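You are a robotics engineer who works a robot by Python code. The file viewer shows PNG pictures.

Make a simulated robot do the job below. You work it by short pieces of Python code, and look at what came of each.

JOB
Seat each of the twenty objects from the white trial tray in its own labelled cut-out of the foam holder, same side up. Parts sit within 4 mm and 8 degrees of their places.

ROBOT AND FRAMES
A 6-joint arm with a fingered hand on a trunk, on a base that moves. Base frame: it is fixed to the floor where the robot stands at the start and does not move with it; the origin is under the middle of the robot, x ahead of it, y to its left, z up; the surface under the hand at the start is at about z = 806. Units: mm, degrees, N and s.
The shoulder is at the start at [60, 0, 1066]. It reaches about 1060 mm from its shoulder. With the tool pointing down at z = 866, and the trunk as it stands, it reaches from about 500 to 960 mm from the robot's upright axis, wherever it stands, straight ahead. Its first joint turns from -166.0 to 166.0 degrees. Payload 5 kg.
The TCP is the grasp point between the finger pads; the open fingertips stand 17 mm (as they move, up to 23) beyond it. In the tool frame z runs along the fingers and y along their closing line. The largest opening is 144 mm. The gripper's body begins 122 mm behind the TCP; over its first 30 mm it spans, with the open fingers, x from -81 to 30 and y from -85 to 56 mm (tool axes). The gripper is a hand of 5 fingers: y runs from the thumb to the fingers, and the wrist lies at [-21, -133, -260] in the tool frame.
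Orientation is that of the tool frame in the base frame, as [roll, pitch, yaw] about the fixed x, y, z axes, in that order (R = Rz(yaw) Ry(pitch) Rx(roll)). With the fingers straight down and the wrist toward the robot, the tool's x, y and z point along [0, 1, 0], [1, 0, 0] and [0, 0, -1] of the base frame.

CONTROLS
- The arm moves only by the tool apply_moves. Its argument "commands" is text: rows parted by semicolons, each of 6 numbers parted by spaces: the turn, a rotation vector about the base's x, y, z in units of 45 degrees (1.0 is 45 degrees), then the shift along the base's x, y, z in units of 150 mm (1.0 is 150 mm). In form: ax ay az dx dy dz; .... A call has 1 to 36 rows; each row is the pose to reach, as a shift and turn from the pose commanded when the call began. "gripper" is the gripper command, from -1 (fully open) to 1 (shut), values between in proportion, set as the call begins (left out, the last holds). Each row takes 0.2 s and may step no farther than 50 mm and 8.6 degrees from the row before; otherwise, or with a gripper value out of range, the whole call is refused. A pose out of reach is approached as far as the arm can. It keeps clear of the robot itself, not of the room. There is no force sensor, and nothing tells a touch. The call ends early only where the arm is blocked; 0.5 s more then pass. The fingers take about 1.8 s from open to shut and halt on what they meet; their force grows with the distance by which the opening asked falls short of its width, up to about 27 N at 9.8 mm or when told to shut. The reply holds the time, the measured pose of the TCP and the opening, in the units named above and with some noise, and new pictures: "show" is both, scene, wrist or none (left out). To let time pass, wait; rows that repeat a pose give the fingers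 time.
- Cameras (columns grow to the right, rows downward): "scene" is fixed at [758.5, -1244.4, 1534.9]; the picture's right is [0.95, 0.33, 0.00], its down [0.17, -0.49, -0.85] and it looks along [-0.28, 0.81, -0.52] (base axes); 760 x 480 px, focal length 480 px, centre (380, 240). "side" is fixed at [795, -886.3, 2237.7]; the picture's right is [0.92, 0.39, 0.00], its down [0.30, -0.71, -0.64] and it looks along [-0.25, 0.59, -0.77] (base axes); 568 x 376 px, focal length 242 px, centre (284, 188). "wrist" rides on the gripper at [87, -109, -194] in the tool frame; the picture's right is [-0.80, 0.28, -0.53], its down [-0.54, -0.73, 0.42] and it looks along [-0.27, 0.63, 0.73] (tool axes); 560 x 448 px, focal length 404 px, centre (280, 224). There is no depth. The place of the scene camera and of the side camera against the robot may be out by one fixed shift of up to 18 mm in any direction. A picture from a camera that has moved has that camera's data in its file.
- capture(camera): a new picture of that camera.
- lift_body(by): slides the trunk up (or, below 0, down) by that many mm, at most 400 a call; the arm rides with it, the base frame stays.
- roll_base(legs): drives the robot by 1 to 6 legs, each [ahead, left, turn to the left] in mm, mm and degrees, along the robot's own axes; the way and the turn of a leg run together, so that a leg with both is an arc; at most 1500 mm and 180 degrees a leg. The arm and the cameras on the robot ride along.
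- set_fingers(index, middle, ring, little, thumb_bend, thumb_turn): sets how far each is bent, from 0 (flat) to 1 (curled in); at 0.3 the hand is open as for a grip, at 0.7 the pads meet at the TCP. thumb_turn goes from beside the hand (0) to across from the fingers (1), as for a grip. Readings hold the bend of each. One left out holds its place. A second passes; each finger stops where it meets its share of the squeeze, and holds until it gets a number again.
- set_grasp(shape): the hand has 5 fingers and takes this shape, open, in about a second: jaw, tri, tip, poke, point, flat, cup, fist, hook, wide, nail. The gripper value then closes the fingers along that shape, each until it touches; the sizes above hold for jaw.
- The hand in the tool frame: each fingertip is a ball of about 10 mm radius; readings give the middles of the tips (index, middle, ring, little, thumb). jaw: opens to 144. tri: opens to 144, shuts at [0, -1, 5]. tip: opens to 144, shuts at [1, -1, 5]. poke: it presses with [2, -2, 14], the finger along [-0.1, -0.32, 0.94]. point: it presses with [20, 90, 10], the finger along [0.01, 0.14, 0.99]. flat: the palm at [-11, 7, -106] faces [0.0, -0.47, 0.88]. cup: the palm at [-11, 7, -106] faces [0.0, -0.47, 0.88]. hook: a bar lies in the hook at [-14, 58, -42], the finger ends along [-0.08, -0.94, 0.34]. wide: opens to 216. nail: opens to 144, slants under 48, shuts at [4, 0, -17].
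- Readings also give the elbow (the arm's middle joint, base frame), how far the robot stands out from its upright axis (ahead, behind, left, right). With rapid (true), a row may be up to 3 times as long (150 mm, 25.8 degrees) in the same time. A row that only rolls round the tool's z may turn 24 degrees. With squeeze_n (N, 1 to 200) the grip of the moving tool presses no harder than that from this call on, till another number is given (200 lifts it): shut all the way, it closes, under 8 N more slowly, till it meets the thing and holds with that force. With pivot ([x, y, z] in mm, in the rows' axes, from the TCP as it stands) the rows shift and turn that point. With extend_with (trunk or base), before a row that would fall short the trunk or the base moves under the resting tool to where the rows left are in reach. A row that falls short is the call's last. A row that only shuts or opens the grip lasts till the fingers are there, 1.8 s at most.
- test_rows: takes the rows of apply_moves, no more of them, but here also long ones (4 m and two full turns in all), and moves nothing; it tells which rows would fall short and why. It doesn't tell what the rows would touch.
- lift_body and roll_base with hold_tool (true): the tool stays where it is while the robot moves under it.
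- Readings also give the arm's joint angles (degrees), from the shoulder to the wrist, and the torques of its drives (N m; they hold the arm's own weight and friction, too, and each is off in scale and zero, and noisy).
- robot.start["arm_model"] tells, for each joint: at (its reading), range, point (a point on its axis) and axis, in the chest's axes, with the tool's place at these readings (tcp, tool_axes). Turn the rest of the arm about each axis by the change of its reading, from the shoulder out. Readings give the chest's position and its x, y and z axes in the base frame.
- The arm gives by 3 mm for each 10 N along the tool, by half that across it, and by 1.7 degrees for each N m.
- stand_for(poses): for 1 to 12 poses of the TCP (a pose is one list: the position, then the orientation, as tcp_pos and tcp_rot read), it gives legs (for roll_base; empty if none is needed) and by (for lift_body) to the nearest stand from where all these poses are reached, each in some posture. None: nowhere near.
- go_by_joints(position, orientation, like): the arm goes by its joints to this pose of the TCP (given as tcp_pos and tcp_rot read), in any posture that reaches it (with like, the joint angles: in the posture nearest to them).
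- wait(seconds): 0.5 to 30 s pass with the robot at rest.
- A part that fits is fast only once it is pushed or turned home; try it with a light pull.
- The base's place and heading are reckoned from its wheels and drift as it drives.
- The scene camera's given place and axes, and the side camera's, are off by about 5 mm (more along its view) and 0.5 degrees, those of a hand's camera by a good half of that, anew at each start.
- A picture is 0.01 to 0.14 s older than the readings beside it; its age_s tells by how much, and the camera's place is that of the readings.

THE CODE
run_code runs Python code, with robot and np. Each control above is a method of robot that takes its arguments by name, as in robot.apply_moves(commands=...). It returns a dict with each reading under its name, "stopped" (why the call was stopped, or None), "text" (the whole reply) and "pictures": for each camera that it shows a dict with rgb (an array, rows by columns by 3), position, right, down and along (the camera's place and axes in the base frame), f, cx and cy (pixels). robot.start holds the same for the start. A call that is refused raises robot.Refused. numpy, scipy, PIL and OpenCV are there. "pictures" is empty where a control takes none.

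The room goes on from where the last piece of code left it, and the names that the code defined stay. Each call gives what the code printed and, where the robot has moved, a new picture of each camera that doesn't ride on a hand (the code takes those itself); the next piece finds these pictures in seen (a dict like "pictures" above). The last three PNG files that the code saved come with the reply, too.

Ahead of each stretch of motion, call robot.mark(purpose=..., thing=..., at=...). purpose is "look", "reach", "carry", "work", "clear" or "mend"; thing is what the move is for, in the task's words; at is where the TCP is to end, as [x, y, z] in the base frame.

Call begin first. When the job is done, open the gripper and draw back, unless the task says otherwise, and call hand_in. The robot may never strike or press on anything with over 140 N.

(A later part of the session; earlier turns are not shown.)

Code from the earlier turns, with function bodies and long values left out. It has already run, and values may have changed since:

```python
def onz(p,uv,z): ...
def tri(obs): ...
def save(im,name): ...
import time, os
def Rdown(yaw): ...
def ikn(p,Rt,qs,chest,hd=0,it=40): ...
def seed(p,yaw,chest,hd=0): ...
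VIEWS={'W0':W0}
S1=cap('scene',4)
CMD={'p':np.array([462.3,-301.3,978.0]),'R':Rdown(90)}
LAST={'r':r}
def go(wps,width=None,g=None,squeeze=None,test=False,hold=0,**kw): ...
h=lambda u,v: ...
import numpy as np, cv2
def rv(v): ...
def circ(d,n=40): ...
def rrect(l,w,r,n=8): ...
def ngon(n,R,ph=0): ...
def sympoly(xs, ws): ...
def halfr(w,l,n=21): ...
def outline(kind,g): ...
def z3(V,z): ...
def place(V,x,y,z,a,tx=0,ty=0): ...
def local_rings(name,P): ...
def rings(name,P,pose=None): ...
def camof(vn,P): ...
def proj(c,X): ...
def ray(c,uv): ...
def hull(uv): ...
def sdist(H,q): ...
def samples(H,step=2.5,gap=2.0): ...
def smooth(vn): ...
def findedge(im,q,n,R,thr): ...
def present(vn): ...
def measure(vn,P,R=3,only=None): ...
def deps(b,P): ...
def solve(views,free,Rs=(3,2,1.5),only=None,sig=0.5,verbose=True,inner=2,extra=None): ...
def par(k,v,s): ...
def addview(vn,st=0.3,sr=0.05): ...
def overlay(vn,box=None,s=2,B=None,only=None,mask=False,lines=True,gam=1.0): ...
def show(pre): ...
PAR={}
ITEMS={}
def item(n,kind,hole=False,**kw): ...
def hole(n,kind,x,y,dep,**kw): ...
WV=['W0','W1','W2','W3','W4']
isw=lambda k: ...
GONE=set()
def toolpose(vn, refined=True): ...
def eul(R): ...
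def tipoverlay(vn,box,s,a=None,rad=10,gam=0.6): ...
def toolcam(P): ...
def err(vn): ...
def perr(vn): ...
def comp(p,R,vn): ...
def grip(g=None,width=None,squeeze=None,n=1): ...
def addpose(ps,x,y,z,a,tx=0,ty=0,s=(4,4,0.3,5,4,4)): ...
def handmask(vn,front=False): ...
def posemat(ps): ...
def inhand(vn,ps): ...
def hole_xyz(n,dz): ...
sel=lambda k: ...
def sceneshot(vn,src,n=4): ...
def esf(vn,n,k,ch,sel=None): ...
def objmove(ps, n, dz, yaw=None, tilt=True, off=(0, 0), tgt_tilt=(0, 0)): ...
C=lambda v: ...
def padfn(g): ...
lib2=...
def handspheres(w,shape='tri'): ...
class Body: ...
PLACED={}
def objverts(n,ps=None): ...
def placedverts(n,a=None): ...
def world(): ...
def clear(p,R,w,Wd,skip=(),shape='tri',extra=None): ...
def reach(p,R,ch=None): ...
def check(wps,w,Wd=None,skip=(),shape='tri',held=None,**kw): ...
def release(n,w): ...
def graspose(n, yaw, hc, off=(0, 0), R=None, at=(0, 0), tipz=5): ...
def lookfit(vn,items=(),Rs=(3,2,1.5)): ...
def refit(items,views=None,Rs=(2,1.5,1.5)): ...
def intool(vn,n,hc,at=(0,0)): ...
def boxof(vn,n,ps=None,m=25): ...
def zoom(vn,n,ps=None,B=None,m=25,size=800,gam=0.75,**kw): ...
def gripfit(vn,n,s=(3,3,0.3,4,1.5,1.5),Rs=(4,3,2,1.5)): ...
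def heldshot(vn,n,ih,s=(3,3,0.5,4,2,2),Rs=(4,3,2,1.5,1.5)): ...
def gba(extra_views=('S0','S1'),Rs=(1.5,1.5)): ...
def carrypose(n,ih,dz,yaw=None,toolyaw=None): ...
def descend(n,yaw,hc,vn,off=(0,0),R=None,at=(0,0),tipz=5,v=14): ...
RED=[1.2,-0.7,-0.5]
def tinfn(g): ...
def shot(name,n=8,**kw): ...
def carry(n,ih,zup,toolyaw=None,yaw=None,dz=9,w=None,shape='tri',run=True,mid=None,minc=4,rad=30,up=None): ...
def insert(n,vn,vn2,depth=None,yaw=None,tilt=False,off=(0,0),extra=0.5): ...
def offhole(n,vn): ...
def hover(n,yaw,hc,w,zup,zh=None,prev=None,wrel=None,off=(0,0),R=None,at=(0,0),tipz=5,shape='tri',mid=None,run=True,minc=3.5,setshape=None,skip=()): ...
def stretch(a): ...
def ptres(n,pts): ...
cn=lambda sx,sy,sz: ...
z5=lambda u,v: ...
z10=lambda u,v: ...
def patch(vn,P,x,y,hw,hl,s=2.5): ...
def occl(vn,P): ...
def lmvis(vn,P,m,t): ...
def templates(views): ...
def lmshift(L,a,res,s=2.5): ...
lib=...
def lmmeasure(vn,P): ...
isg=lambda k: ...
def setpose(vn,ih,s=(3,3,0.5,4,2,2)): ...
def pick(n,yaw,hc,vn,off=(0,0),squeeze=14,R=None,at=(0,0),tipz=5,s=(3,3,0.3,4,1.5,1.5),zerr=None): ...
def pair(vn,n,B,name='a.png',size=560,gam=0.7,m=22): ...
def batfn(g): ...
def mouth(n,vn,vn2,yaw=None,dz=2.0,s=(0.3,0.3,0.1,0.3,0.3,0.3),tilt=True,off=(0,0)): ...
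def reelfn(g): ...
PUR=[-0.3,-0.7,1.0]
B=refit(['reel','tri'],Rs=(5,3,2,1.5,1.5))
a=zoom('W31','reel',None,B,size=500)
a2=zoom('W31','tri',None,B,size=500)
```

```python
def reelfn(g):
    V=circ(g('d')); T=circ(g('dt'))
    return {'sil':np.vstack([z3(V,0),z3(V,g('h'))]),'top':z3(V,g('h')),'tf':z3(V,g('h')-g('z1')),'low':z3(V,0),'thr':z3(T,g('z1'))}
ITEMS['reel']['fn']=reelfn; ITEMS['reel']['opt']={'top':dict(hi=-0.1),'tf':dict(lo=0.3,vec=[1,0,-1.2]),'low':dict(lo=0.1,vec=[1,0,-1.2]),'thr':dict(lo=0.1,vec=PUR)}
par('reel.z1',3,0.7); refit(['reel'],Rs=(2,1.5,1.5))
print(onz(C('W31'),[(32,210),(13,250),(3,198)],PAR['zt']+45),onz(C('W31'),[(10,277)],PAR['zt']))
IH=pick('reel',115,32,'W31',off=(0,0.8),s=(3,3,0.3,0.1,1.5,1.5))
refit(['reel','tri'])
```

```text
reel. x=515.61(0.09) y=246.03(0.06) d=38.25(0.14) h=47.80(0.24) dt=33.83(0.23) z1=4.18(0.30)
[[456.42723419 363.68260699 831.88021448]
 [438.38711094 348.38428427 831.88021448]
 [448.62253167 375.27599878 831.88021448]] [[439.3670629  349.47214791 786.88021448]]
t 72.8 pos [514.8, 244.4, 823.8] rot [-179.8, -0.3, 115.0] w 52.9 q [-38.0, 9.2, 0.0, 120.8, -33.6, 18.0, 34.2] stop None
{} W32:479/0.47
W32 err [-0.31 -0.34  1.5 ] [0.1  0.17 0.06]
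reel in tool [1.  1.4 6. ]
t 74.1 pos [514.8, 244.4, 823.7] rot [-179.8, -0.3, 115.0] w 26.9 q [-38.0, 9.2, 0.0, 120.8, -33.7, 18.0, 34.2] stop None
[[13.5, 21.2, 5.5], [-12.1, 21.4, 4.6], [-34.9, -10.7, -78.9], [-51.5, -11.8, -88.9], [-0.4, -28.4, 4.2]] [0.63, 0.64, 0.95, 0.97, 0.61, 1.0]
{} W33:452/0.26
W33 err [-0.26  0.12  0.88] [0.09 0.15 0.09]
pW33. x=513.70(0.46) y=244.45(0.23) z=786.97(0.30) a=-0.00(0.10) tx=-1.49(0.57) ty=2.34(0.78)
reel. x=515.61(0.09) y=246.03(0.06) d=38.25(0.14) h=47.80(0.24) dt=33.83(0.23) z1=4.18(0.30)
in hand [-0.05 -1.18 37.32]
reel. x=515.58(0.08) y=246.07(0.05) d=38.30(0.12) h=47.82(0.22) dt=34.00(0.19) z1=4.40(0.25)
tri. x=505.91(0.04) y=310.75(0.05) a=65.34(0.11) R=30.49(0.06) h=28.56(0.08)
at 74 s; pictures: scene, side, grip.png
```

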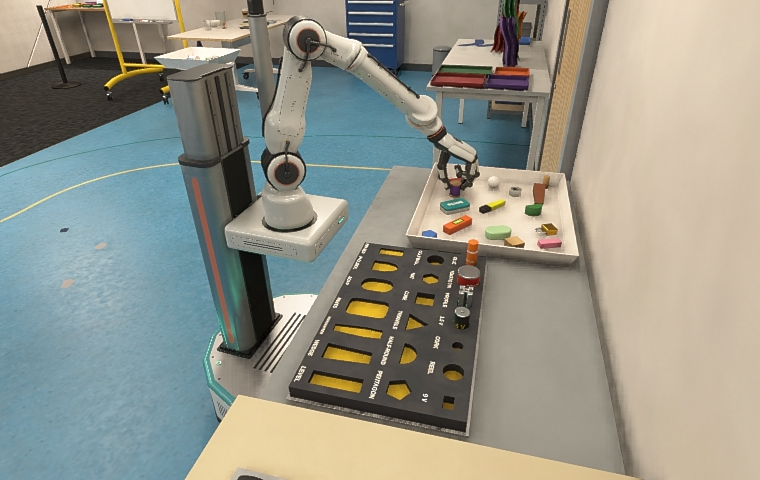

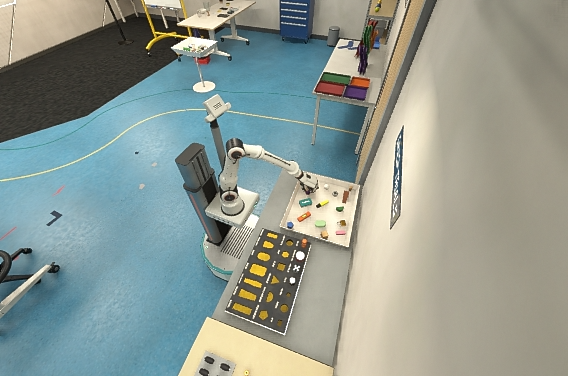

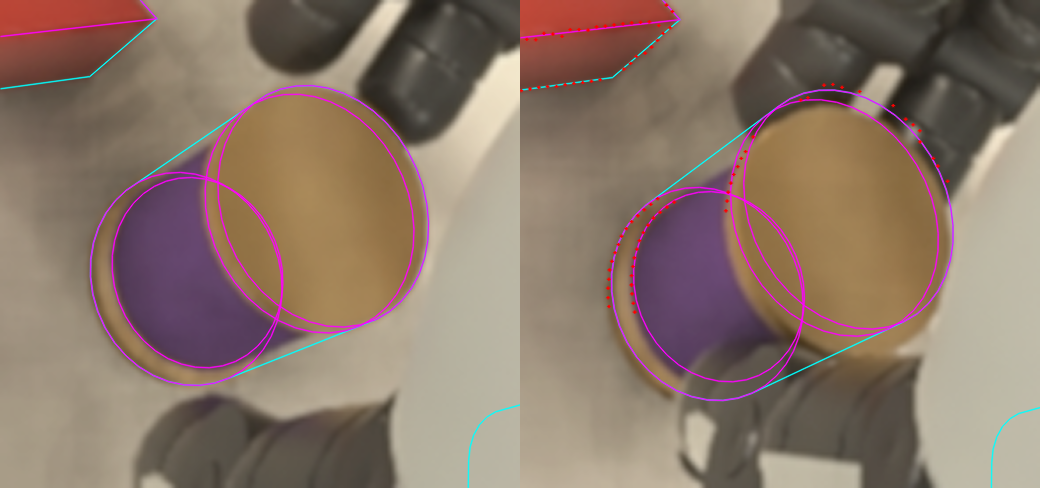

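```python
lib=lib.replace("out.append(dict(v=vn,n=n,ps=ps,k=k,q=","out.append(dict(v=vn,n=n,ps=ps,k=k,d=d[ok],g=g[ok],q=")
lib=lib.replace("ip=(t[0]+2,-22+0.85*t[1],-22); blob([(t,12),(ip,16)]); blob([(ip,16),((0,-66,-85),17)])","ip=(t[0]+2,-22+0.85*t[1],-22); blob([(t,11),(ip,12.5)]); blob([(ip,12.5),((0,-66,-85),15)])")
open('lib.py','w').write(lib); exec(lib)
for p in VIEWS.values(): p.pop('mask',None); p.pop('fmask',None)
def coarse(vn,n,ps,rng=6,step=1.5,angs=(0,)):
    sk=VIEWS[vn].get('skip',set()); VIEWS[vn]['skip']=sk-{n}; best=(-1,)
    pre=(ps or n)+'.'; x0,y0,a0=PAR[pre+'x'],PAR[pre+'y'],PAR.get(pre+'a',0)
    for da in angs:
      for dx in np.arange(-rng,rng+.1,step):
        for dy in np.arange(-rng,rng+.1,step):
            P={**PAR,pre+'x':x0+dx,pre+'y':y0+dy,pre+'a':a0+da}
            sc=sum((np.minimum(b['g'],30)*np.exp(-b['d']**2/2)).sum() for b in measure(vn,P,2,[n]))
            if sc>best[0]: best=(sc,dx,dy,da)
    PAR[pre+'x']+=best[1]; PAR[pre+'y']+=best[2]
    if pre+'a' in PAR: PAR[pre+'a']+=best[3]
    VIEWS[vn]['skip']=sk; print('coarse',np.round(best,1))
def posefit(vn,n,Rs=(2.5,2,1.5)):
    ps='p'+vn; VIEWS[vn]['skip']=set()
    B=solve([vn],lambda k:k.startswith(ps+'.'),Rs=Rs,inner=1,only=[n]); VIEWS[vn]['skip']={n}; show(ps+'.'); return B
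def gripfit(vn,n,s=(3,3,0.3,4,1.5,1.5),angs=(0,)):
    GONE.add(n); ps='p'+vn; addpose(ps,PAR[n+'.x'],PAR[n+'.y'],PAR['zt'],PAR.get(n+'.a',0),0,0,s)
    p=shot(vn,posed=[(n,ps)],held=n); p['skip']={n}
    solve([vn],lambda k:k.startswith(vn+':'),Rs=(3,2,1.5),inner=1,verbose=False); perr(vn)
    coarse(vn,n,ps,4.5,1.5,angs); B=posefit(vn,n); show(n+'.'); return B
addpose('pW33',PAR['reel.x'],PAR['reel.y'],PAR['zt'],0,0,0,(4,4,0.3,0.1,1.5,1.5))
t0=time.time(); coarse('W33','reel','pW33'); print(time.time()-t0); B=posefit('W33','reel'); IH=inhand('W33','pW33'); print(IH[0]); pair('W33','reel',B,'b.png',size=450)
if abs(PAR['pW33.tx'])<2 and abs(PAR['pW33.ty'])<2 and carry('reel',IH,(925,935),toolyaw=55):
    B=heldshot('W34','reel',IH,s=(2,2,0.3,0.1,2,2)); templates(['W34']); pair('W34','reel',B); save(overlay('W34',B=B,s=1.6),'c.png'); show('h_reel.')
```

```text
coarse [1348.2   -3.    -3.     0. ]
2.730227470397949
{} W33:96/0.19
pW33. x=512.57(0.18) y=244.04(0.13) z=787.06(0.27) a=0.00(0.10) tx=0.36(0.23) ty=0.34(0.20)
[ 0.05328811 -2.37741334 37.23266418]
clearance (11.5, 'tri', 'fing', [515.0, 245.0, 823.0]) unreach []
tool [ 672. -578.  862.] [179.95   0.32  55.  ]
t 79.7 pos [670.8, -582.0, 862.4] rot [-179.9, 0.4, 55.0] w 25.5 q [40.6, 37.6, 0.0, 73.1, -4.0, 37.8, -19.2] stop None
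[[13.5, 20.3, 5.7], [-12.5, 20.6, 5.2], [-36.5, -6.2, -93.2], [-52.8, -8.2, -100.1], [0.3, -27.6, 3.6]]
{} W34:183/0.27
W34 err [-2.37 -3.04 -1.07] [ 0.17  0.16 -0.13]
pW34. x=667.81(0.19) y=-581.17(0.20) z=824.09(0.28) a=-60.21(0.10) tx=-1.33(0.19) ty=0.54(0.27)
moved in hand [ 0.83 -1.46  0.14  0.   -1.49  0.38] off hole [ 0.   -4.04  8.48]
h_reel. x=667.81(0.47) y=-577.13(0.54) dep=18.22(0.13) d=40.99(0.20)
at 80 s; pictures: scene, side, b.png, a.png, c.png
```

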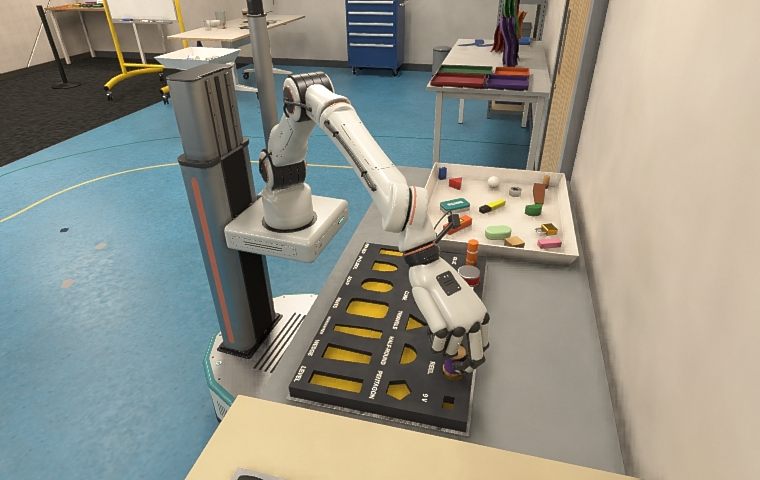

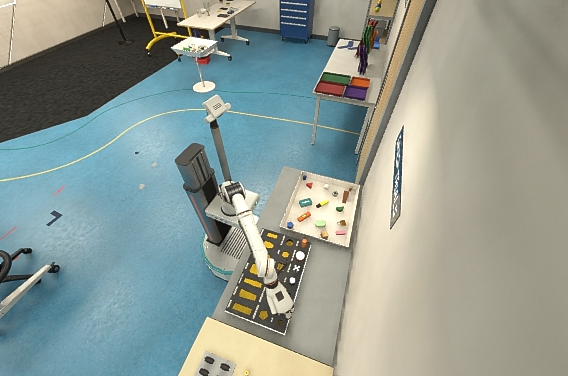

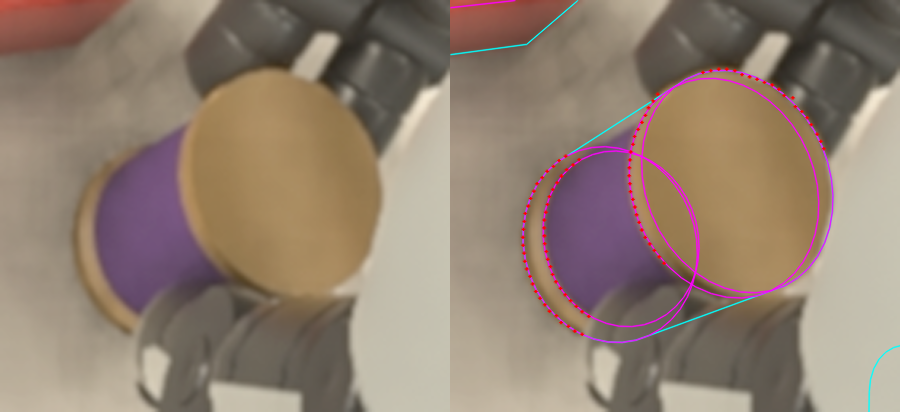

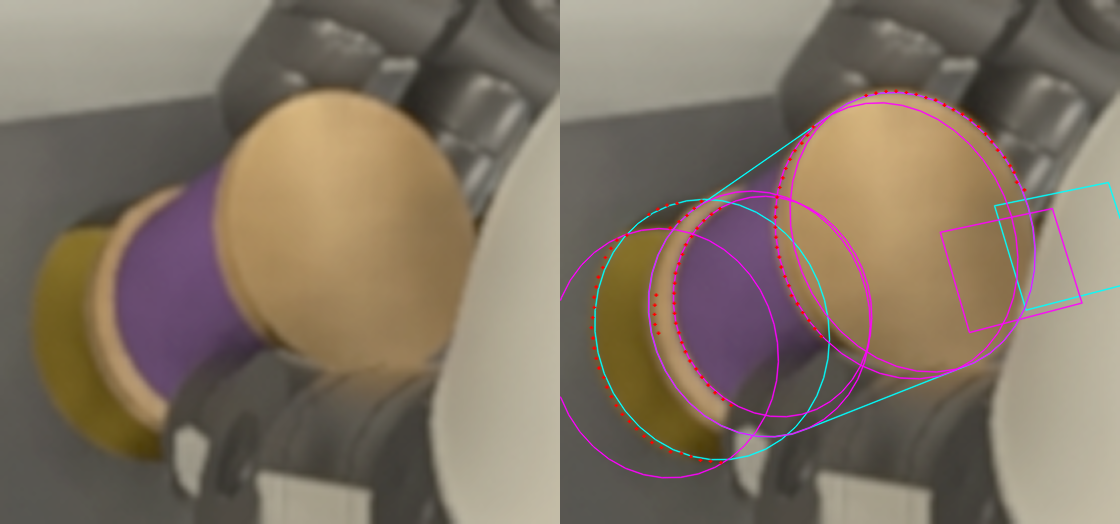

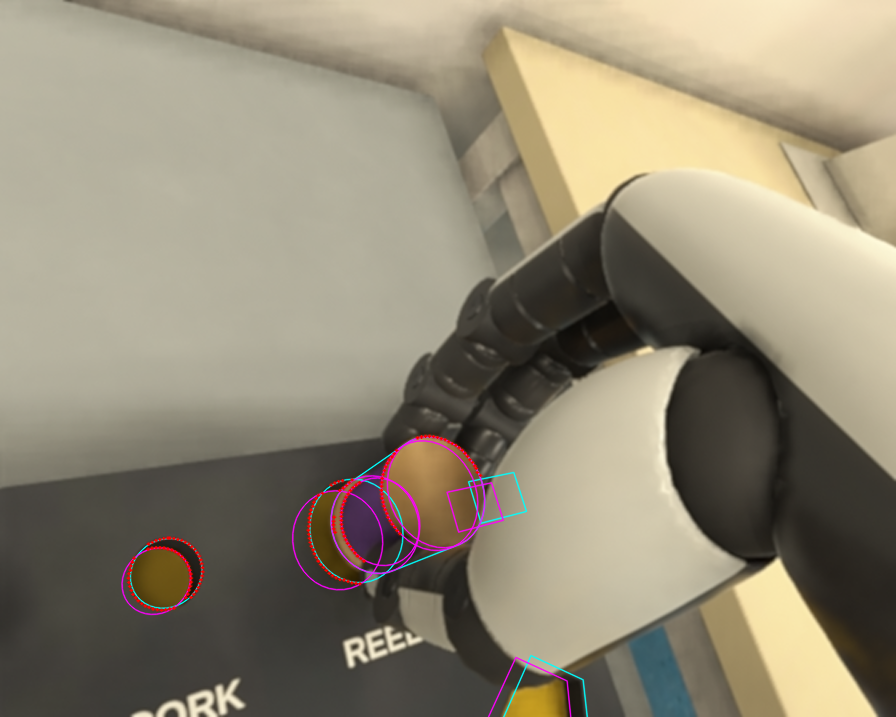

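```python
ITEMS['reel']['opt']['low']=dict(lo=0.1,vec=[1,1,1])
IH=inhand('W34','pW34')
def holefit(names,views,vn=None):
    B=solve([v for v in WV if 'placed' in VIEWS[v] or int(v[1:])<10]+['S0','S1'],lambda k:k.split('.')[0] in names or (vn and k.startswith(vn+':')) or k.startswith('T'),Rs=(2,1.5),inner=1,verbose=False)
    for n in names: show(n+'.')
holefit(['h_reel','h_cork','h_pent'],None,'W34')
setpose('W34',IH,(1,1,0.3,0.1,1,1)); B=posefit('W34','reel'); print(offhole('reel','W34'))
B=mouth('reel','W34','W35'); pair('W35','reel',B)
if np.linalg.norm(offhole('reel','W35')[:2])<1.3: insert('reel','W35','W36',extra=0)
```

```text
h_reel. x=667.75(0.09) y=-577.02(0.09) dep=18.21(0.12) d=41.16(0.15)
h_cork. x=662.58(0.07) y=-504.79(0.08) dep=16.29(0.26) d=22.66(0.08)
h_pent. x=578.65(0.11) y=-650.14(0.08) dep=10.81(0.14) R=25.80(0.11)
{} W34:96/0.25
pW34. x=668.07(0.15) y=-581.60(0.18) z=824.41(0.27) a=-60.22(0.10) tx=-1.80(0.17) ty=0.21(0.23)
[ 0.31784335 -4.57874392  8.79139415]
t 81.2 pos [669.7, -575.6, 855.3] rot [-179.3, -1.1, 54.9] w 25.4 q [40.8, 37.8, 0.0, 73.6, -1.9, 38.0, -20.4] stop None
{} W35:162/0.26
W35 err [-1.95 -0.39 -1.08] [-0.24  0.06 -0.13]
pW35. x=668.40(0.13) y=-574.77(0.13) z=817.64(0.10) a=-60.19(0.30) tx=-0.52(0.15) ty=-0.29(0.18)
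moved in hand [-0.12  0.   -0.03 -0.01 -0.09 -0.18] off hole [0.65 2.25 2.03]
at 81 s; pictures: scene, side, a.png
```

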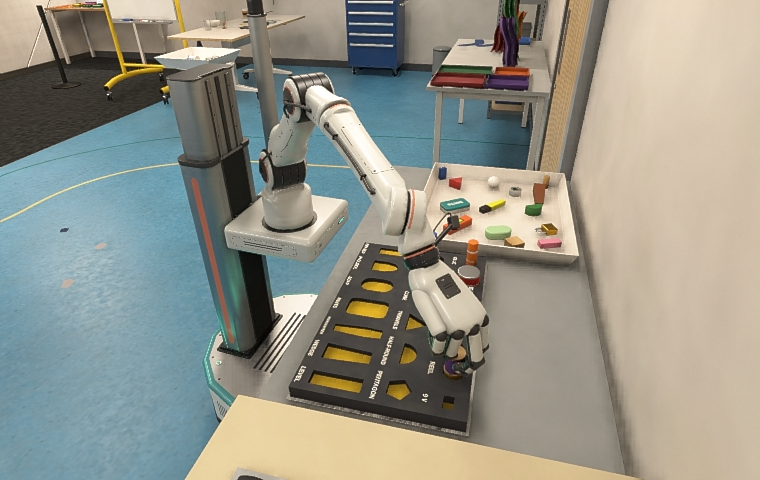

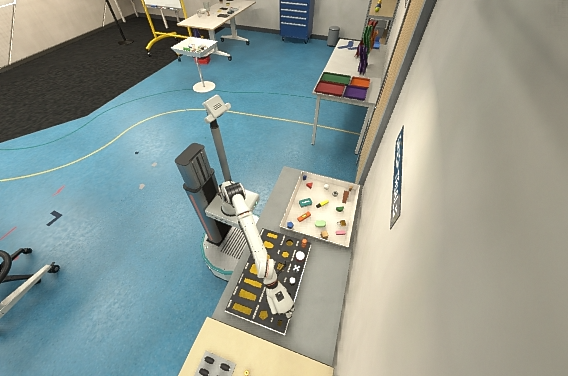

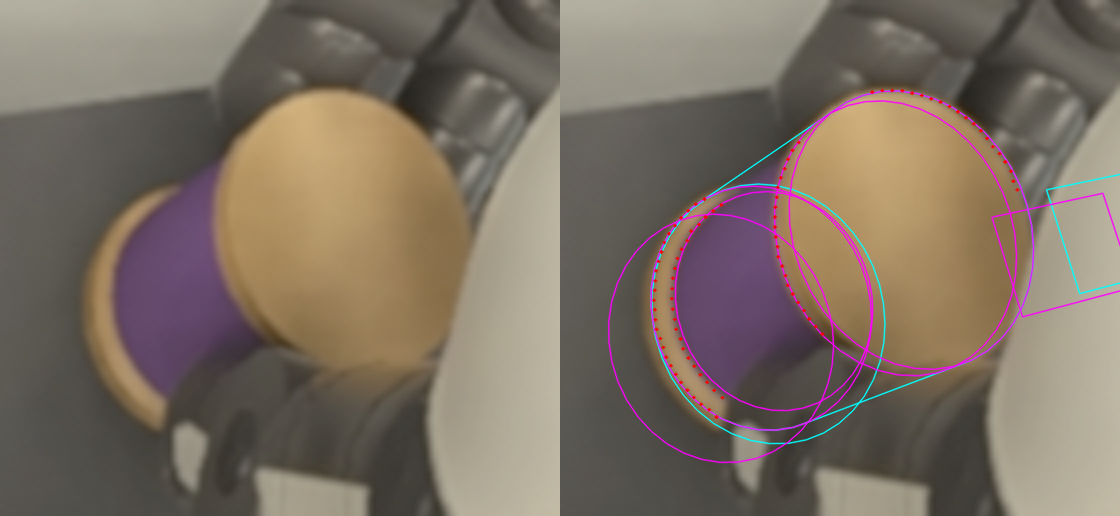

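```python
ITEMS['reel']['opt']['low']=dict(lo=0.1,vec=[1,0,-1.2])
setpose('W35',inhand('W35','pW35'),(2,2,0.3,0.1,2,2)); B=posefit('W35','reel',Rs=(3.5,3,2,1.5)); print(offhole('reel','W35'),inhand('W35','pW35')[0]); pair('W35','reel',B)
ENOM=np.array([-1.2,-0.3,0.])
def objmove(ps,n,dz,yaw=None,tilt=True,off=(0,0),tgt_tilt=(0,0),k=0.6):
    o,R=posemat(ps); P=PAR
    Rt=rv([tgt_tilt[0],tgt_tilt[1],0])@rv([0,0,P[ps+'.a'] if yaw is None else yaw]) if tilt else rv([0,0,0 if yaw is None else yaw-P[ps+'.a']])@R
    dR=Rt@R.T; ot=hole_xyz(n,dz)+[off[0],off[1],0]; c=VIEWS[ps[1:]]['cmd']
    return (ot+dR@(c['p']-o)+k*(err(ps[1:])[0]-ENOM),dR@c['R'])
```

```text
{} W35:95/0.22
pW35. x=667.84(0.16) y=-573.73(0.16) z=817.76(0.27) a=-60.19(0.10) tx=0.55(0.17) ty=0.35(0.27)
[0.09194385 3.29050642 2.14351176] [-0.40698541 -1.27113696 36.34204207]
at 81 s; pictures: a.png
```

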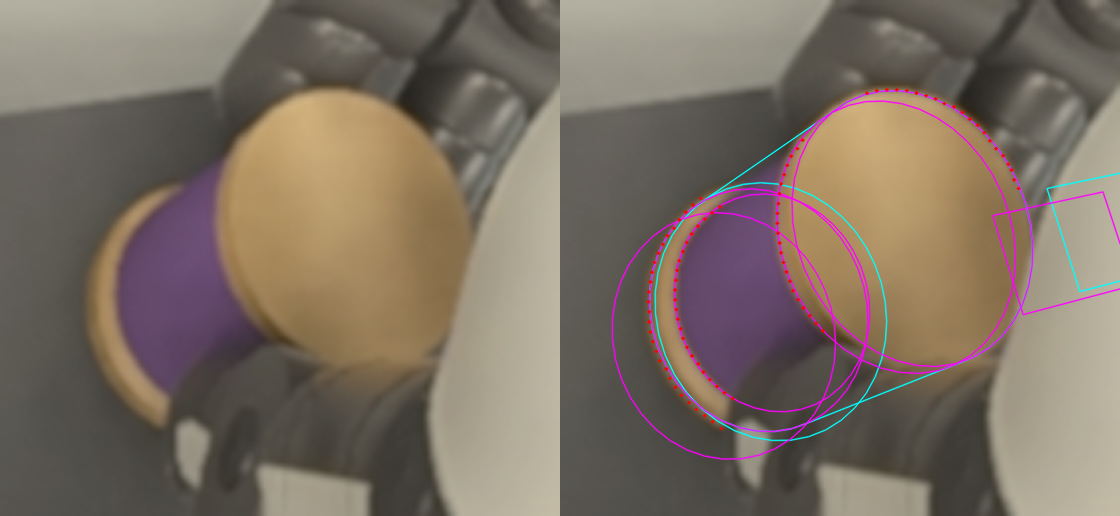

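```python
B=mouth('reel','W35','W36',tilt=False,dz=1.5); pair('W36','reel',B)
if np.linalg.norm(offhole('reel','W36')[:2])<1.3: insert('reel','W36','W37',extra=0)
```

```text
t 81.8 pos [668.6, -578.8, 853.7] rot [-179.2, -1.1, 54.9] w 25.4 q [41.0, 38.2, 0.0, 73.1, -1.7, 38.2, -20.9] stop None
{} W36:147/0.17
W36 err [-1.91  0.34 -0.87] [-0.3   0.12 -0.03]
pW36. x=667.29(0.15) y=-576.41(0.14) z=816.82(0.10) a=-60.09(0.30) tx=0.37(0.15) ty=0.39(0.20)
moved in hand [ 0.03 -0.03  0.01  0.01 -0.12 -0.02] off hole [-0.46  0.61  1.2 ]
t 83.0 pos [668.3, -578.7, 834.8] rot [-179.2, -1.1, 54.9] w 25.4 q [41.1, 39.2, 0.0, 74.4, -0.4, 35.6, -20.8] stop None
[[13.0, 21.0, 5.3], [-11.9, 20.7, 5.5], [-36.5, -6.2, -93.2], [-52.8, -8.2, -100.1], [0.3, -27.6, 3.6]] [-0.7  0.5  0.1  0.1 -0.1 -0.   0.1]
W37 err [ 0.14 -1.24 -0.64] [-0.25  0.08 -0.01]
if unslipped, base at [  1.65  -1.17 -18.5 ]
at 83 s; pictures: scene, side, a.png, ins.png
```

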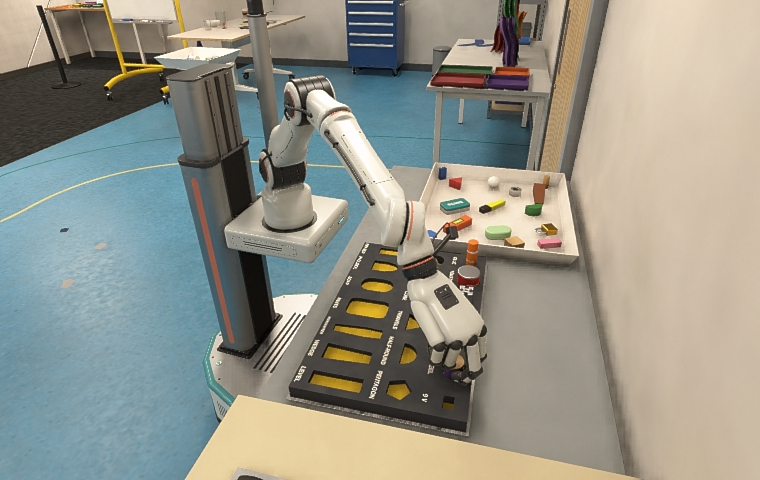

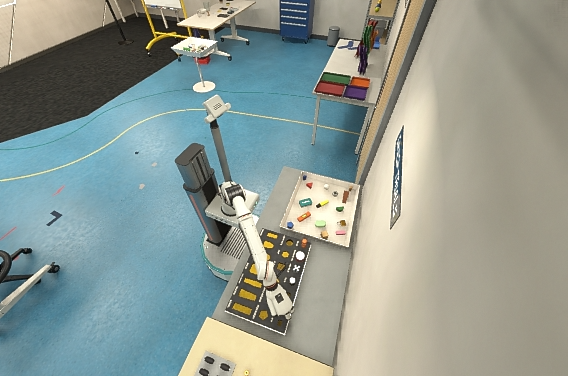

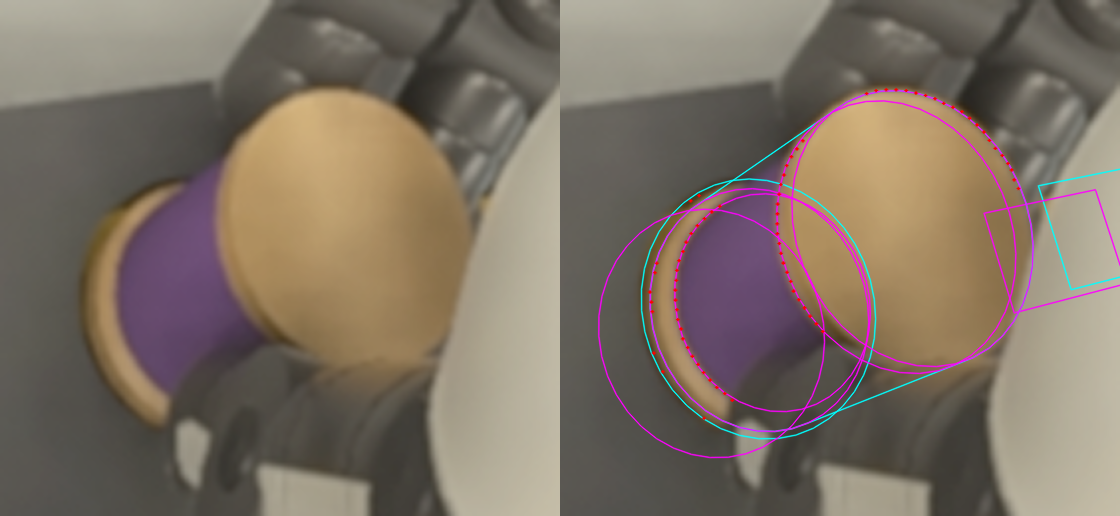

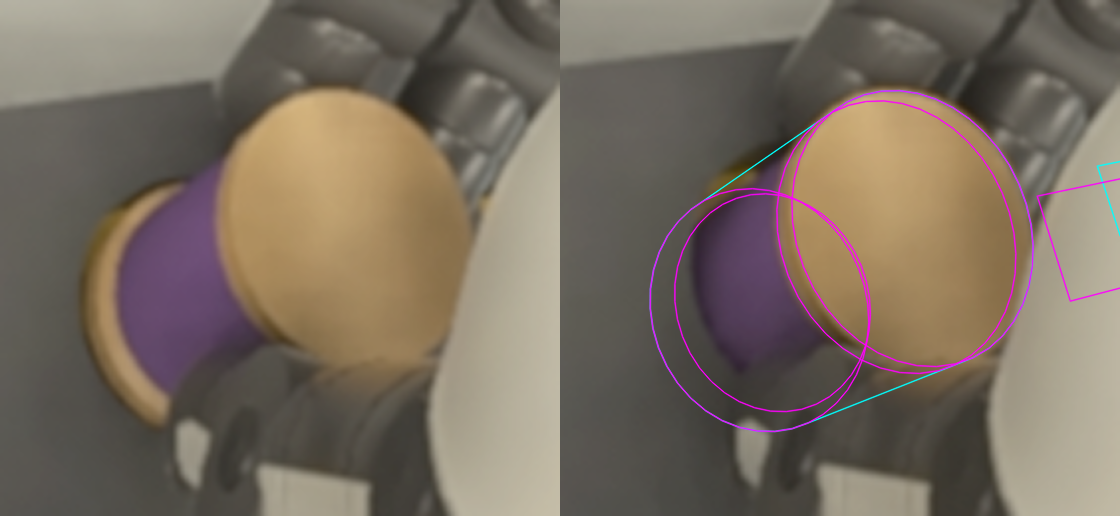

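```python
fl=tri([(C('W5'),h(362,116)),(C('W6'),h(400,22)),(C('W24'),h(511,87)),(C('W31'),h(671,55))]); fr=tri([(C('W0'),h(443,168)),(C('W3'),h(616,211)),(C('W8'),h(486,120))]); nr=tri([(C('W0'),h(139,714)),(C('W3'),h(331,870))])
print(fl,fr,nr)
print('left rim outer',onz(C('W31'),[h(0,277),h(400,137)],830),'near rim outer',onz(C('W31'),[h(0,700),h(172,896)],830),'near rim inner',onz(C('W31'),[h(0,686),h(188,896)],830))
print('left floor crease',onz(C('W31'),[h(80,385),h(400,235)],PAR['zt']),onz(C('W24'),[h(30,475),h(400,245)],PAR['zt']),'near crease',onz(C('W31'),[h(0,612),h(220,840)],PAR['zt']))
print('wall',onz(C('W24'),[h(600,185),h(690,265)],784),onz(C('W28'),[(300/1.6,85/1.6),(560/1.6,190/1.6)],784))
for nm,xy in dict(padlock=(414,-276),hl=(455,-525),wedge=(440,-597)).items():
  for yb in[0,-100,-200,-300,-400,-500]:
    s='%s %d'%(nm,yb)
    for cz in[975,1060]:
        ch=np.array([0,yb,cz])
        for sg in(1,-1):
            az=np.degrees(np.arctan2(xy[1]-yb,xy[0]-60)); y0=az+90; y1=184.3 if sg>0 else -175.7
            q=seed([*xy,830],y0,ch)
            for t in np.linspace(0,1,14): q,e=ikn([*xy,830],Rdown(y0+t*(y1-y0)),q,ch)
            s+='  z%d %+d:'%(cz,sg)+(str(np.round(q[[1,3,4,5,6]]).astype(int)) if e<1 else 'X%d'%e)
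    print(s)
```

```text
(array([857.79382221, 435.01529962, 831.27863209]), [array([-0. ,  0.2]), array([0.2, 0.4]), array([-0.3, -0. ]), array([ 0.2, -0.4])]) (array([901.93110303, -99.41541596, 827.89932583]), [array([ 0.3, -0. ]), array([-0.1,  0.4]), array([-0.4, -0.6])]) (array([ 445.3597611 , -133.27553202,  832.25068932]), [array([ 0. , -0.1]), array([-0.1,  0.1])])
left rim outer [[465.50023413 408.55595875 830.        ]
 [625.11827948 422.56959648 830.        ]] near rim outer [[411.2720071  309.79818976 830.        ]
 [415.57657597 251.82430301 830.        ]] near rim inner [[412.75628387 312.49877253 830.        ]
 [417.97489057 249.43915416 830.        ]]
left floor crease [[480.72984044 390.57384099 786.88021448]
 [632.50825784 403.57543125 786.88021448]] [[588.80132969 400.77370425 786.88021448]
 [772.45094353 407.97528154 786.88021448]] near crease [[427.32560868 337.32418249 786.88021448]
 [437.55695287 250.07771846 786.88021448]]
wall [[933.03482297 382.42079588 784.        ]
 [949.76682331 310.42280516 784.        ]] [[ 952.61878866 -403.37876898  784.        ]
 [ 968.68842025 -629.46421884  784.        ]]
padlock 0  z975 +1:X51  z975 -1:X33  z1060 +1:[  34   98 -129  -95   57]  z1060 -1:X629
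padlock -100  z975 +1:X7  z975 -1:X78  z1060 +1:[  25  112 -128  -86   56]  z1060 -1:X623
padlock -200  z975 +1:[   9  120    5   90 -164]  z975 -1:X130  z1060 +1:[  18  123 -124  -77   58]  z1060 -1:X118
padlock -300  z975 +1:[   4  127   14   82 -153]  z975 -1:X192  z1060 +1:[  14  129 -120  -69   60]  z1060 -1:X165
padlock -400  z975 +1:[   2  129   23   72 -141]  z975 -1:X265  z1060 +1:[  12  132 -114  -61   64]  z1060 -1:X219
padlock -500  z975 +1:[   3  127   30   63 -128]  z975 -1:X343  z1060 +1:[  13  130 -110  -53   70]  z1060 -1:X527
hl 0  z975 +1:X259  z975 -1:X634  z1060 +1:X228  z1060 -1:X592
hl -100  z975 +1:X123  z975 -1:[ 50  57 -28 132 164]  z1060 +1:X97  z1060 -1:[ 55  60 -21 119 169]
hl -200  z975 +1:X62  z975 -1:X22  z1060 +1:[  42   83 -126 -103   63]  z1060 -1:X35
hl -300  z975 +1:X16  z975 -1:X69  z1060 +1:[  33   99 -126  -92   60]  z1060 -1:X684
hl -400  z975 +1:[  17  109    2   95 -166]  z975 -1:X117  z1060 +1:[  26  111 -125  -83   60]  z1060 -1:X623
hl -500  z975 +1:[  11  117   10   86 -157]  z975 -1:X171  z1060 +1:[  20  119 -121  -75   62]  z1060 -1:X602
wedge 0  z975 +1:X251  z975 -1:X121  z1060 +1:X228  z1060 -1:X79
wedge -100  z975 +1:X226  z975 -1:X641  z1060 +1:X162  z1060 -1:[ 69  35 -35 139 156]
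wedge -200  z975 +1:X105  z975 -1:[ 44  67 -24 125 168]  z1060 +1:X84  z1060 -1:X621
wedge -300  z975 +1:X53  z975 -1:X31  z1060 +1:[  38   91 -127  -99   60]  z1060 -1:X889
wedge -400  z975 +1:X8  z975 -1:X77  z1060 +1:[  29  105 -127  -89   59]  z1060 -1:X622
wedge -500  z975 +1:[  14  114    4   92 -165]  z975 -1:X126  z1060 +1:[  22  116 -124  -80   59]  z1060 -1:X615
at 83 s; pictures: none, as the robot has not moved
```

```python
zt=PAR['zt']
RIM=np.array([[899.5,-97,830],[856,436,830],[408,401,830],[447.5,-131,830.]]); FL=np.array([[881,-80,zt],[838,416,zt],[424,384,zt],[463,-116,zt]])
WALLS={'wall%d'%i:Body(np.array([RIM[i],RIM[(i+1)%4],FL[i],FL[(i+1)%4],RIM[i]-[0,0,2],RIM[(i+1)%4]-[0,0,2]])) for i in range(4)}
lib2=lib2.replace("(X[:,0]-920)*-0.997","(X[:,0]-922)*-0.997")
par('v9.x',441.8,5);par('v9.y',362.7,5);par('v9.a',130,8);par('v9.h',45,2);par('v9.l',17.5,0.7);par('v9.w',26.5,0.7); PAR['v9.a']=130-180
PLACED['reel']=1
Wd=world(); phi=PAR['phi']
def option(n,hc,w,sym,rel=0,at=(0,0),shape='tri',wrel=None,skip=(),hp=None):
    a=PAR.get(n+'.a',0); s='%s hc%d w%d:'%(n,hc,w)
    for k in range(int(round(360/sym))):
        yaw=(a+rel+k*sym+90+90)%360-90; pg,R=graspose(n,yaw,hc,at=at); ok,q,e=reach(pg,R)
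        if e>60: continue
        c=min(clear(pg+[0,0,d],R,w,Wd,(n,)+skip,shape) for d in(0,10,20)); s+='\n  pick %.0f %s %s q3=%d q5=%d |'%(yaw,c,'ok' if ok else 'X',q[3],q[5])
        for j in range(int(round(360/(hp or sym)))):
            y2=(yaw-a+phi+j*(hp or sym)+90)%360-90; R2=Rdown(y2); p2=hole_xyz(n,max(hc-PAR['h_'+n+'.dep'],10.5)+5); ok2,q,e=reach(p2,R2)
            if e<30 and -40<y2<160: s+=' %.0f:%s%s'%(y2,clear(p2,R2,wrel or w-6,Wd,(n,),shape)[0],'' if ok2 and reach(p2+[0,0,70],R2)[0] else 'X')
    print(s)
option('v9',37,32,180); option('v9',37,42,180,rel=90)
option('tri',19,60,120); option('half',19,44,180,hp=360); option('pent',19,58,72); option('cube',27,55,90); option('nut',13,52,60)
option('level',14,44,180,rel=90); option('soap',15,60,180,rel=90); option('mints',12,70,180,rel=90); option('eraser',11,38,180,rel=90,skip=('cube',))
```

```text
v9 hc37 w32:
  pick 40 (3.0, 'wall2', 'thumb') ok q3=82 q5=97 | 94:38.0X
  pick 220 (-7.3, 'wall2', 'fing') ok q3=83 q5=82 | 94:38.0X
v9 hc37 w42:
  pick 130 (-6.2, 'wall2', 'thumb') ok q3=115 q5=19 | 4:10.0
tri hc19 w60:
  pick 155 (27.5, 'wall1', 'fing') ok q3=109 q5=29 | 94:16.2 -26:49.3
  pick 35 (10.5, 'v9', 'thumb') ok q3=83 q5=92 | -26:49.3 94:16.2
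half hc19 w44:
  pick 31 (37.6, 'padlock', 'fing') ok q3=39 q5=97 | 94:14.5
  pick 211 (31.1, 'wedge', 'fing') X q3=22 q5=117 |
pent hc19 w58:
  pick 113 (-1.9, 'wall2', 'thumb') ok q3=139 q5=26 | 94:36.8 22:79.3
  pick 185 (-9.8, 'wall3', 'thumb') ok q3=111 q5=81 | 22:79.3 94:36.8
  pick -31 (-8.6, 'wall3', 'fing') ok q3=106 q5=98 | 22:79.3 94:36.8
  pick 41 (-9.3, 'wall3', 'fing') ok q3=135 q5=49 | 22:79.3 94:36.8
cube hc27 w55:
  pick 39 (-10.4, 'wall3', 'fing') ok q3=89 q5=58 | 94:11.8 4:53.1
  pick 129 (5.7, 'wall3', 'thumb') ok q3=89 q5=45 | 4:53.1 94:11.8
  pick 219 (-3.0, 'wall3', 'thumb') X q3=2 q5=159 | 4:53.1 94:11.8
nut hc13 w52:
  pick 78 (2.2, 'wedge', 'fing') ok q3=71 q5=54 | 94:3.5 154:19.5 -26:36.7 34:31.2
  pick 138 (3.7, 'wedge', 'fing') ok q3=75 q5=34 | 154:19.5 -26:36.7 34:31.2 94:3.5
  pick 198 (19.9, 'golf', 'fing') X q3=16 q5=104 | -26:36.7 34:31.2 94:3.5 154:19.5
  pick 18 (32.2, 'wedge', 'fing') X q3=22 q5=123 | 34:31.2 94:3.5 154:19.5 -26:36.7
level hc14 w44:
  pick 58 (27.4, 'soap', 'fing') ok q3=124 q5=44 | 4:99
soap hc15 w60:
  pick 204 (11.1, 'cube', 'thumb') ok q3=58 q5=106 | 4:99
  pick 24 (3.1, 'cube', 'fing') ok q3=88 q5=75 | 4:99
mints hc12 w70:
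  pick 221 (22.5, 'level', 'thumb') ok q3=88 q5=93 | 4:99
  pick 41 (15.8, 'level', 'fing') ok q3=110 q5=70 | 4:99
eraser hc11 w38:
  pick 25 (3.7, 'room', 'cam') ok q3=47 q5=86 | 4:38.9
at 83 s; pictures: none, as the robot has not moved
```

```python
E0=np.array([-1.3,-0.3,0.])
if hover('golf',112,25,58,(905,905),prev='reel',wrel=54,mid=[([610,-200,918],Rdown(80),60)]):
    B=lookfit('W38'); B=refit(['golf','nut','cork']); intool('W38','golf',25)
    save(overlay('W38',B=B,s=1.6),'a.png')
```

```text
clearance (20.0, 'glue', 'fing', [612.0, -170.0, 917.0]) unreach []
at grasp (20.1, 'nut', 'fing') True [-39.  31.   0.  90. -32.  29.  30.] target [630.1 341.4 816.9]
t 84.7 pos [668.8, -578.5, 834.7] rot [-179.2, -1.1, 54.9] w 52.6 q [41.0, 39.2, 0.0, 74.3, -0.5, 35.6, -20.8] stop None
[[11.7, 37.0, 6.0], [-11.9, 36.7, 5.7], [-35.8, -10.0, -78.4], [-52.0, -11.6, -89.1], [0.3, -38.2, 4.1]] [0.55, 0.55, 0.95, 0.97, 0.55, 1.0]
t 90.8 pos [630.1, 340.6, 855.4] rot [-179.9, 0.0, 112.1] w 55.7 q [-39.2, 28.2, 0.0, 88.7, -30.0, 33.6, 24.2] stop None
[[11.5, 39.6, 5.1], [-12.2, 38.5, 5.9], [-35.8, -10.0, -78.4], [-51.1, -12.1, -88.2], [0.1, -40.0, 3.9]]
{} W38:133/0.15
W38 err [-1.63 -0.65  1.64] [-0.16  0.1   0.01]
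golf. x=629.99(0.02) y=341.33(0.02) d=42.57(0.03)
nut. x=707.78(0.05) y=308.64(0.03) a=-12.36(0.22) R=21.06(0.04) h=20.07(0.08)
cork. x=803.47(0.07) y=396.26(0.04) d=20.21(0.06) h=42.11(0.09)
golf in tool [ 0.3  0.5 44.4]
at 91 s; pictures: scene, side, a.png
```

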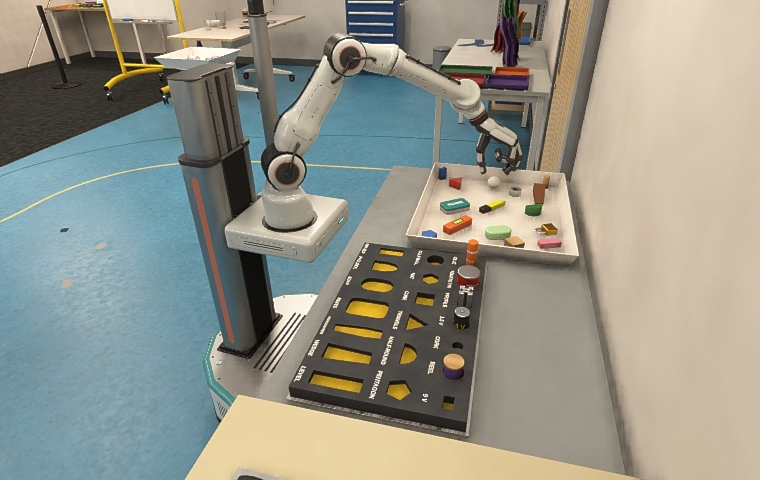

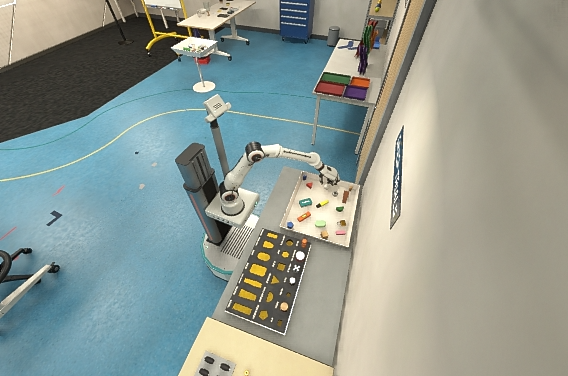

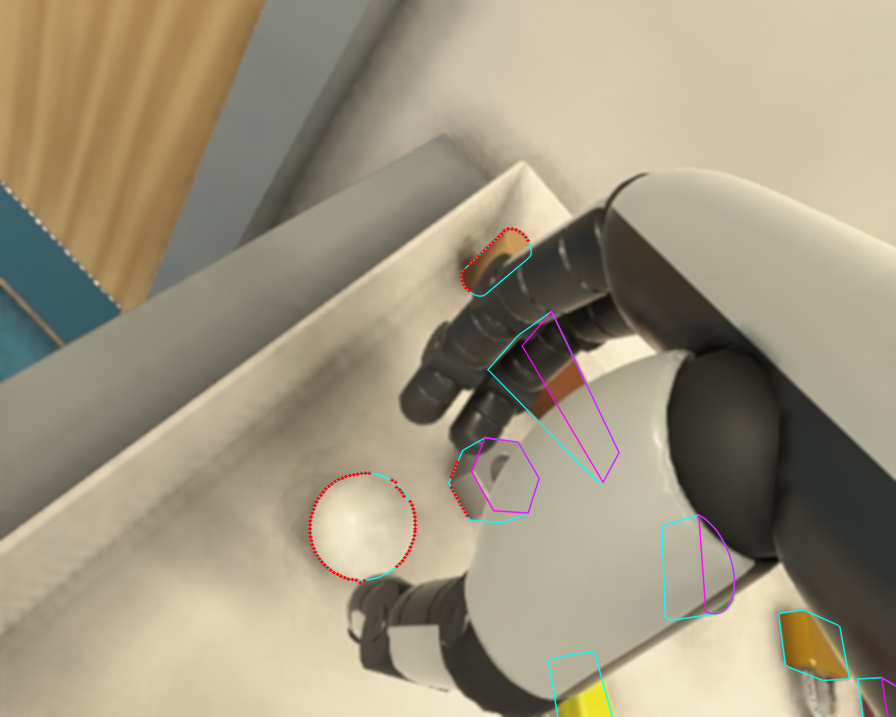

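```python
def descend(n,yaw,hc,vn,off=(0,0),R=None,at=(0,0),tipz=5,v=14):
    pg,Rg=graspose(n,yaw,hc,off,R,at,tipz); e=0.4*err(vn)[0]+0.6*np.array([-1.2,-0.3,0.5]); p0=CMD['p']
    pc=pg-e; top=np.r_[pc[:2],p0[2]-min(8,0.3*(p0[2]-pc[2]))]
    return go([(top,Rg,3),(pc,Rg)],v=v,v0=7,v1=5,acc=6)
IH=pick('golf',112,24,'W38',off=(0,0.5),squeeze=10,s=(3,3,0.3,0.01,0.01,0.01))
if IH is not None and LAST['r']['width']>30 and carry('golf',IH,(890,890),toolyaw=58,dz=3):
    B=heldshot('W41','golf',IH,s=(2,2,0.5,0.01,0.01,0.01)); templates(['W41']); save(overlay('W41',B=B,s=1.6),'c.png')
```

```text
t 92.0 pos [631.4, 340.0, 814.9] rot [-179.8, 0.1, 112.1] w 55.7 q [-39.2, 30.9, 0.0, 90.7, -32.3, 28.7, 29.5] stop None
{} W39:160/0.22
W39 err [-0.82 -1.52  0.35] [-0.06  0.13  0.03]
golf in tool [1.2 0.4 4.4]
t 93.3 pos [631.3, 340.0, 815.3] rot [-179.9, 0.1, 112.1] w 32.5 q [-39.2, 30.9, 0.0, 90.7, -32.3, 28.7, 29.5] stop None
[[12.5, 24.7, 5.9], [-11.6, 23.8, 6.6], [-35.8, -10.0, -78.4], [-51.1, -12.1, -88.2], [-0.7, -33.7, 4.0]] [0.61, 0.62, 0.95, 0.96, 0.59, 1.0]
W40 err [-1.86 -1.3   0.77] [-0.08  0.06 -0.03]
coarse [1250.7   -4.5   -3.     0. ]
{} W40:73/0.13
pW40. x=624.92(0.16) y=338.78(0.06) z=786.87(0.24) a=-0.00(0.01) tx=0.00(0.01) ty=-0.00(0.01)
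golf. x=629.99(0.02) y=341.33(0.02) d=42.57(0.03)
in hand [ 0.18 -4.34 28.82]
clearance (21.0, 'glue', 'fing', [557.0, -182.0, 890.0]) unreach []
tool [ 553. -211.  847.] [-1.7991e+02  5.0000e-02  5.8000e+01]
t 97.5 pos [550.2, -212.7, 850.6] rot [-179.8, 0.0, 58.2] w 32.1 q [9.4, -2.6, 0.0, 130.4, -44.2, 25.2, 47.6] stop None
[[13.4, 23.5, 5.9], [-12.2, 24.2, 5.0], [-36.2, -6.9, -92.4], [-52.6, -8.3, -100.1], [-0.6, -31.8, 4.4]]
{'W41': (1, 0.3)} W41:318/0.27
W41 err [-1.53 -1.18  1.86] [-0.03  0.17  0.29]
pW41. x=548.53(0.12) y=-210.22(0.19) z=821.31(0.31) a=-53.65(0.01) tx=0.03(0.01) ty=0.16(0.01)
moved in hand [ 0.93 -0.27  0.89 -0.   -0.   -0.  ] off hole [ 0.64 -1.16  5.7 ]
at 97 s; pictures: scene, side, grip.png, c.png
```

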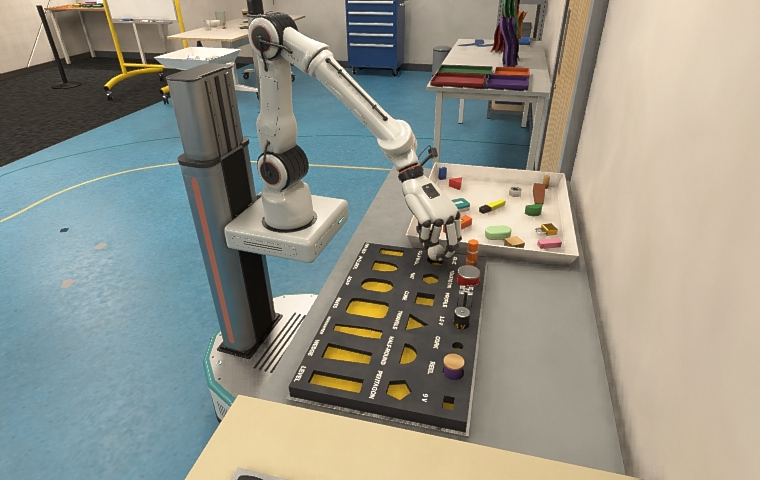

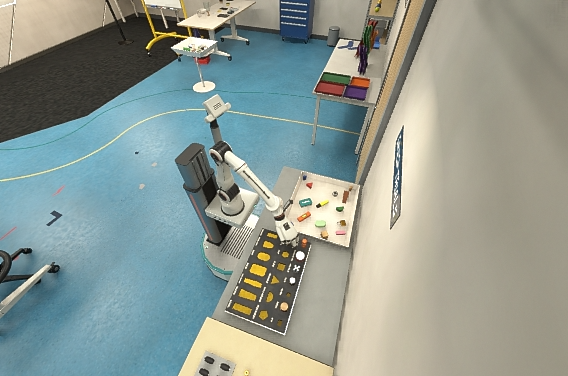

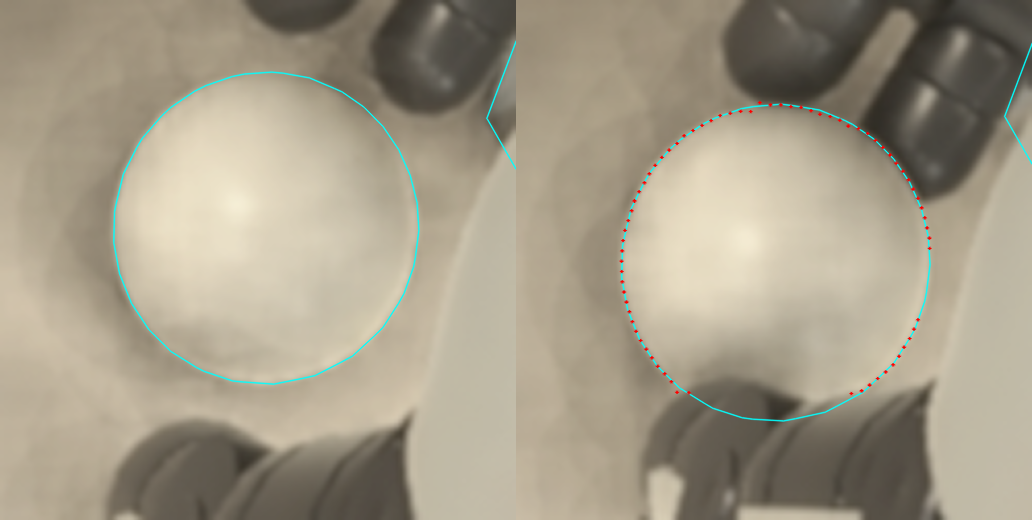

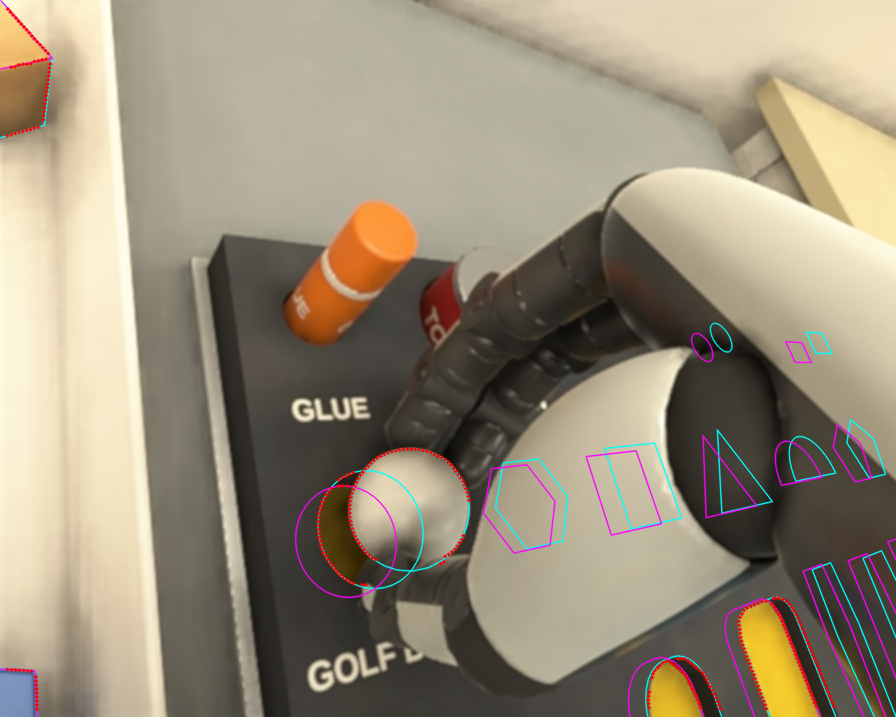

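```python
ih=inhand('W41','pW41'); print(ih[0])
insert('golf','W41','W42',depth=ih[0][2]-16.3)
```

```text
[ 0.47004096 -3.39008963 27.98794729]
t 99.2 pos [551.4, -210.3, 832.1] rot [-179.8, 0.0, 57.9] w 32.1 q [9.0, -0.7, 0.0, 131.3, -49.4, 23.2, 54.7] stop None
[[13.4, 23.5, 5.9], [-12.2, 24.2, 5.0], [-36.2, -6.9, -92.4], [-52.6, -8.3, -100.1], [-0.6, -31.8, 4.4]] [ 0.2  0.4 -0.1  0.2  0.   0.2 -0. ]
W42 err [0.04 0.78 1.73] [-0.07  0.1  -0.04]
if unslipped, base at [  1.42   1.43 -10.71]
at 99 s; pictures: scene, side, ins.png
```

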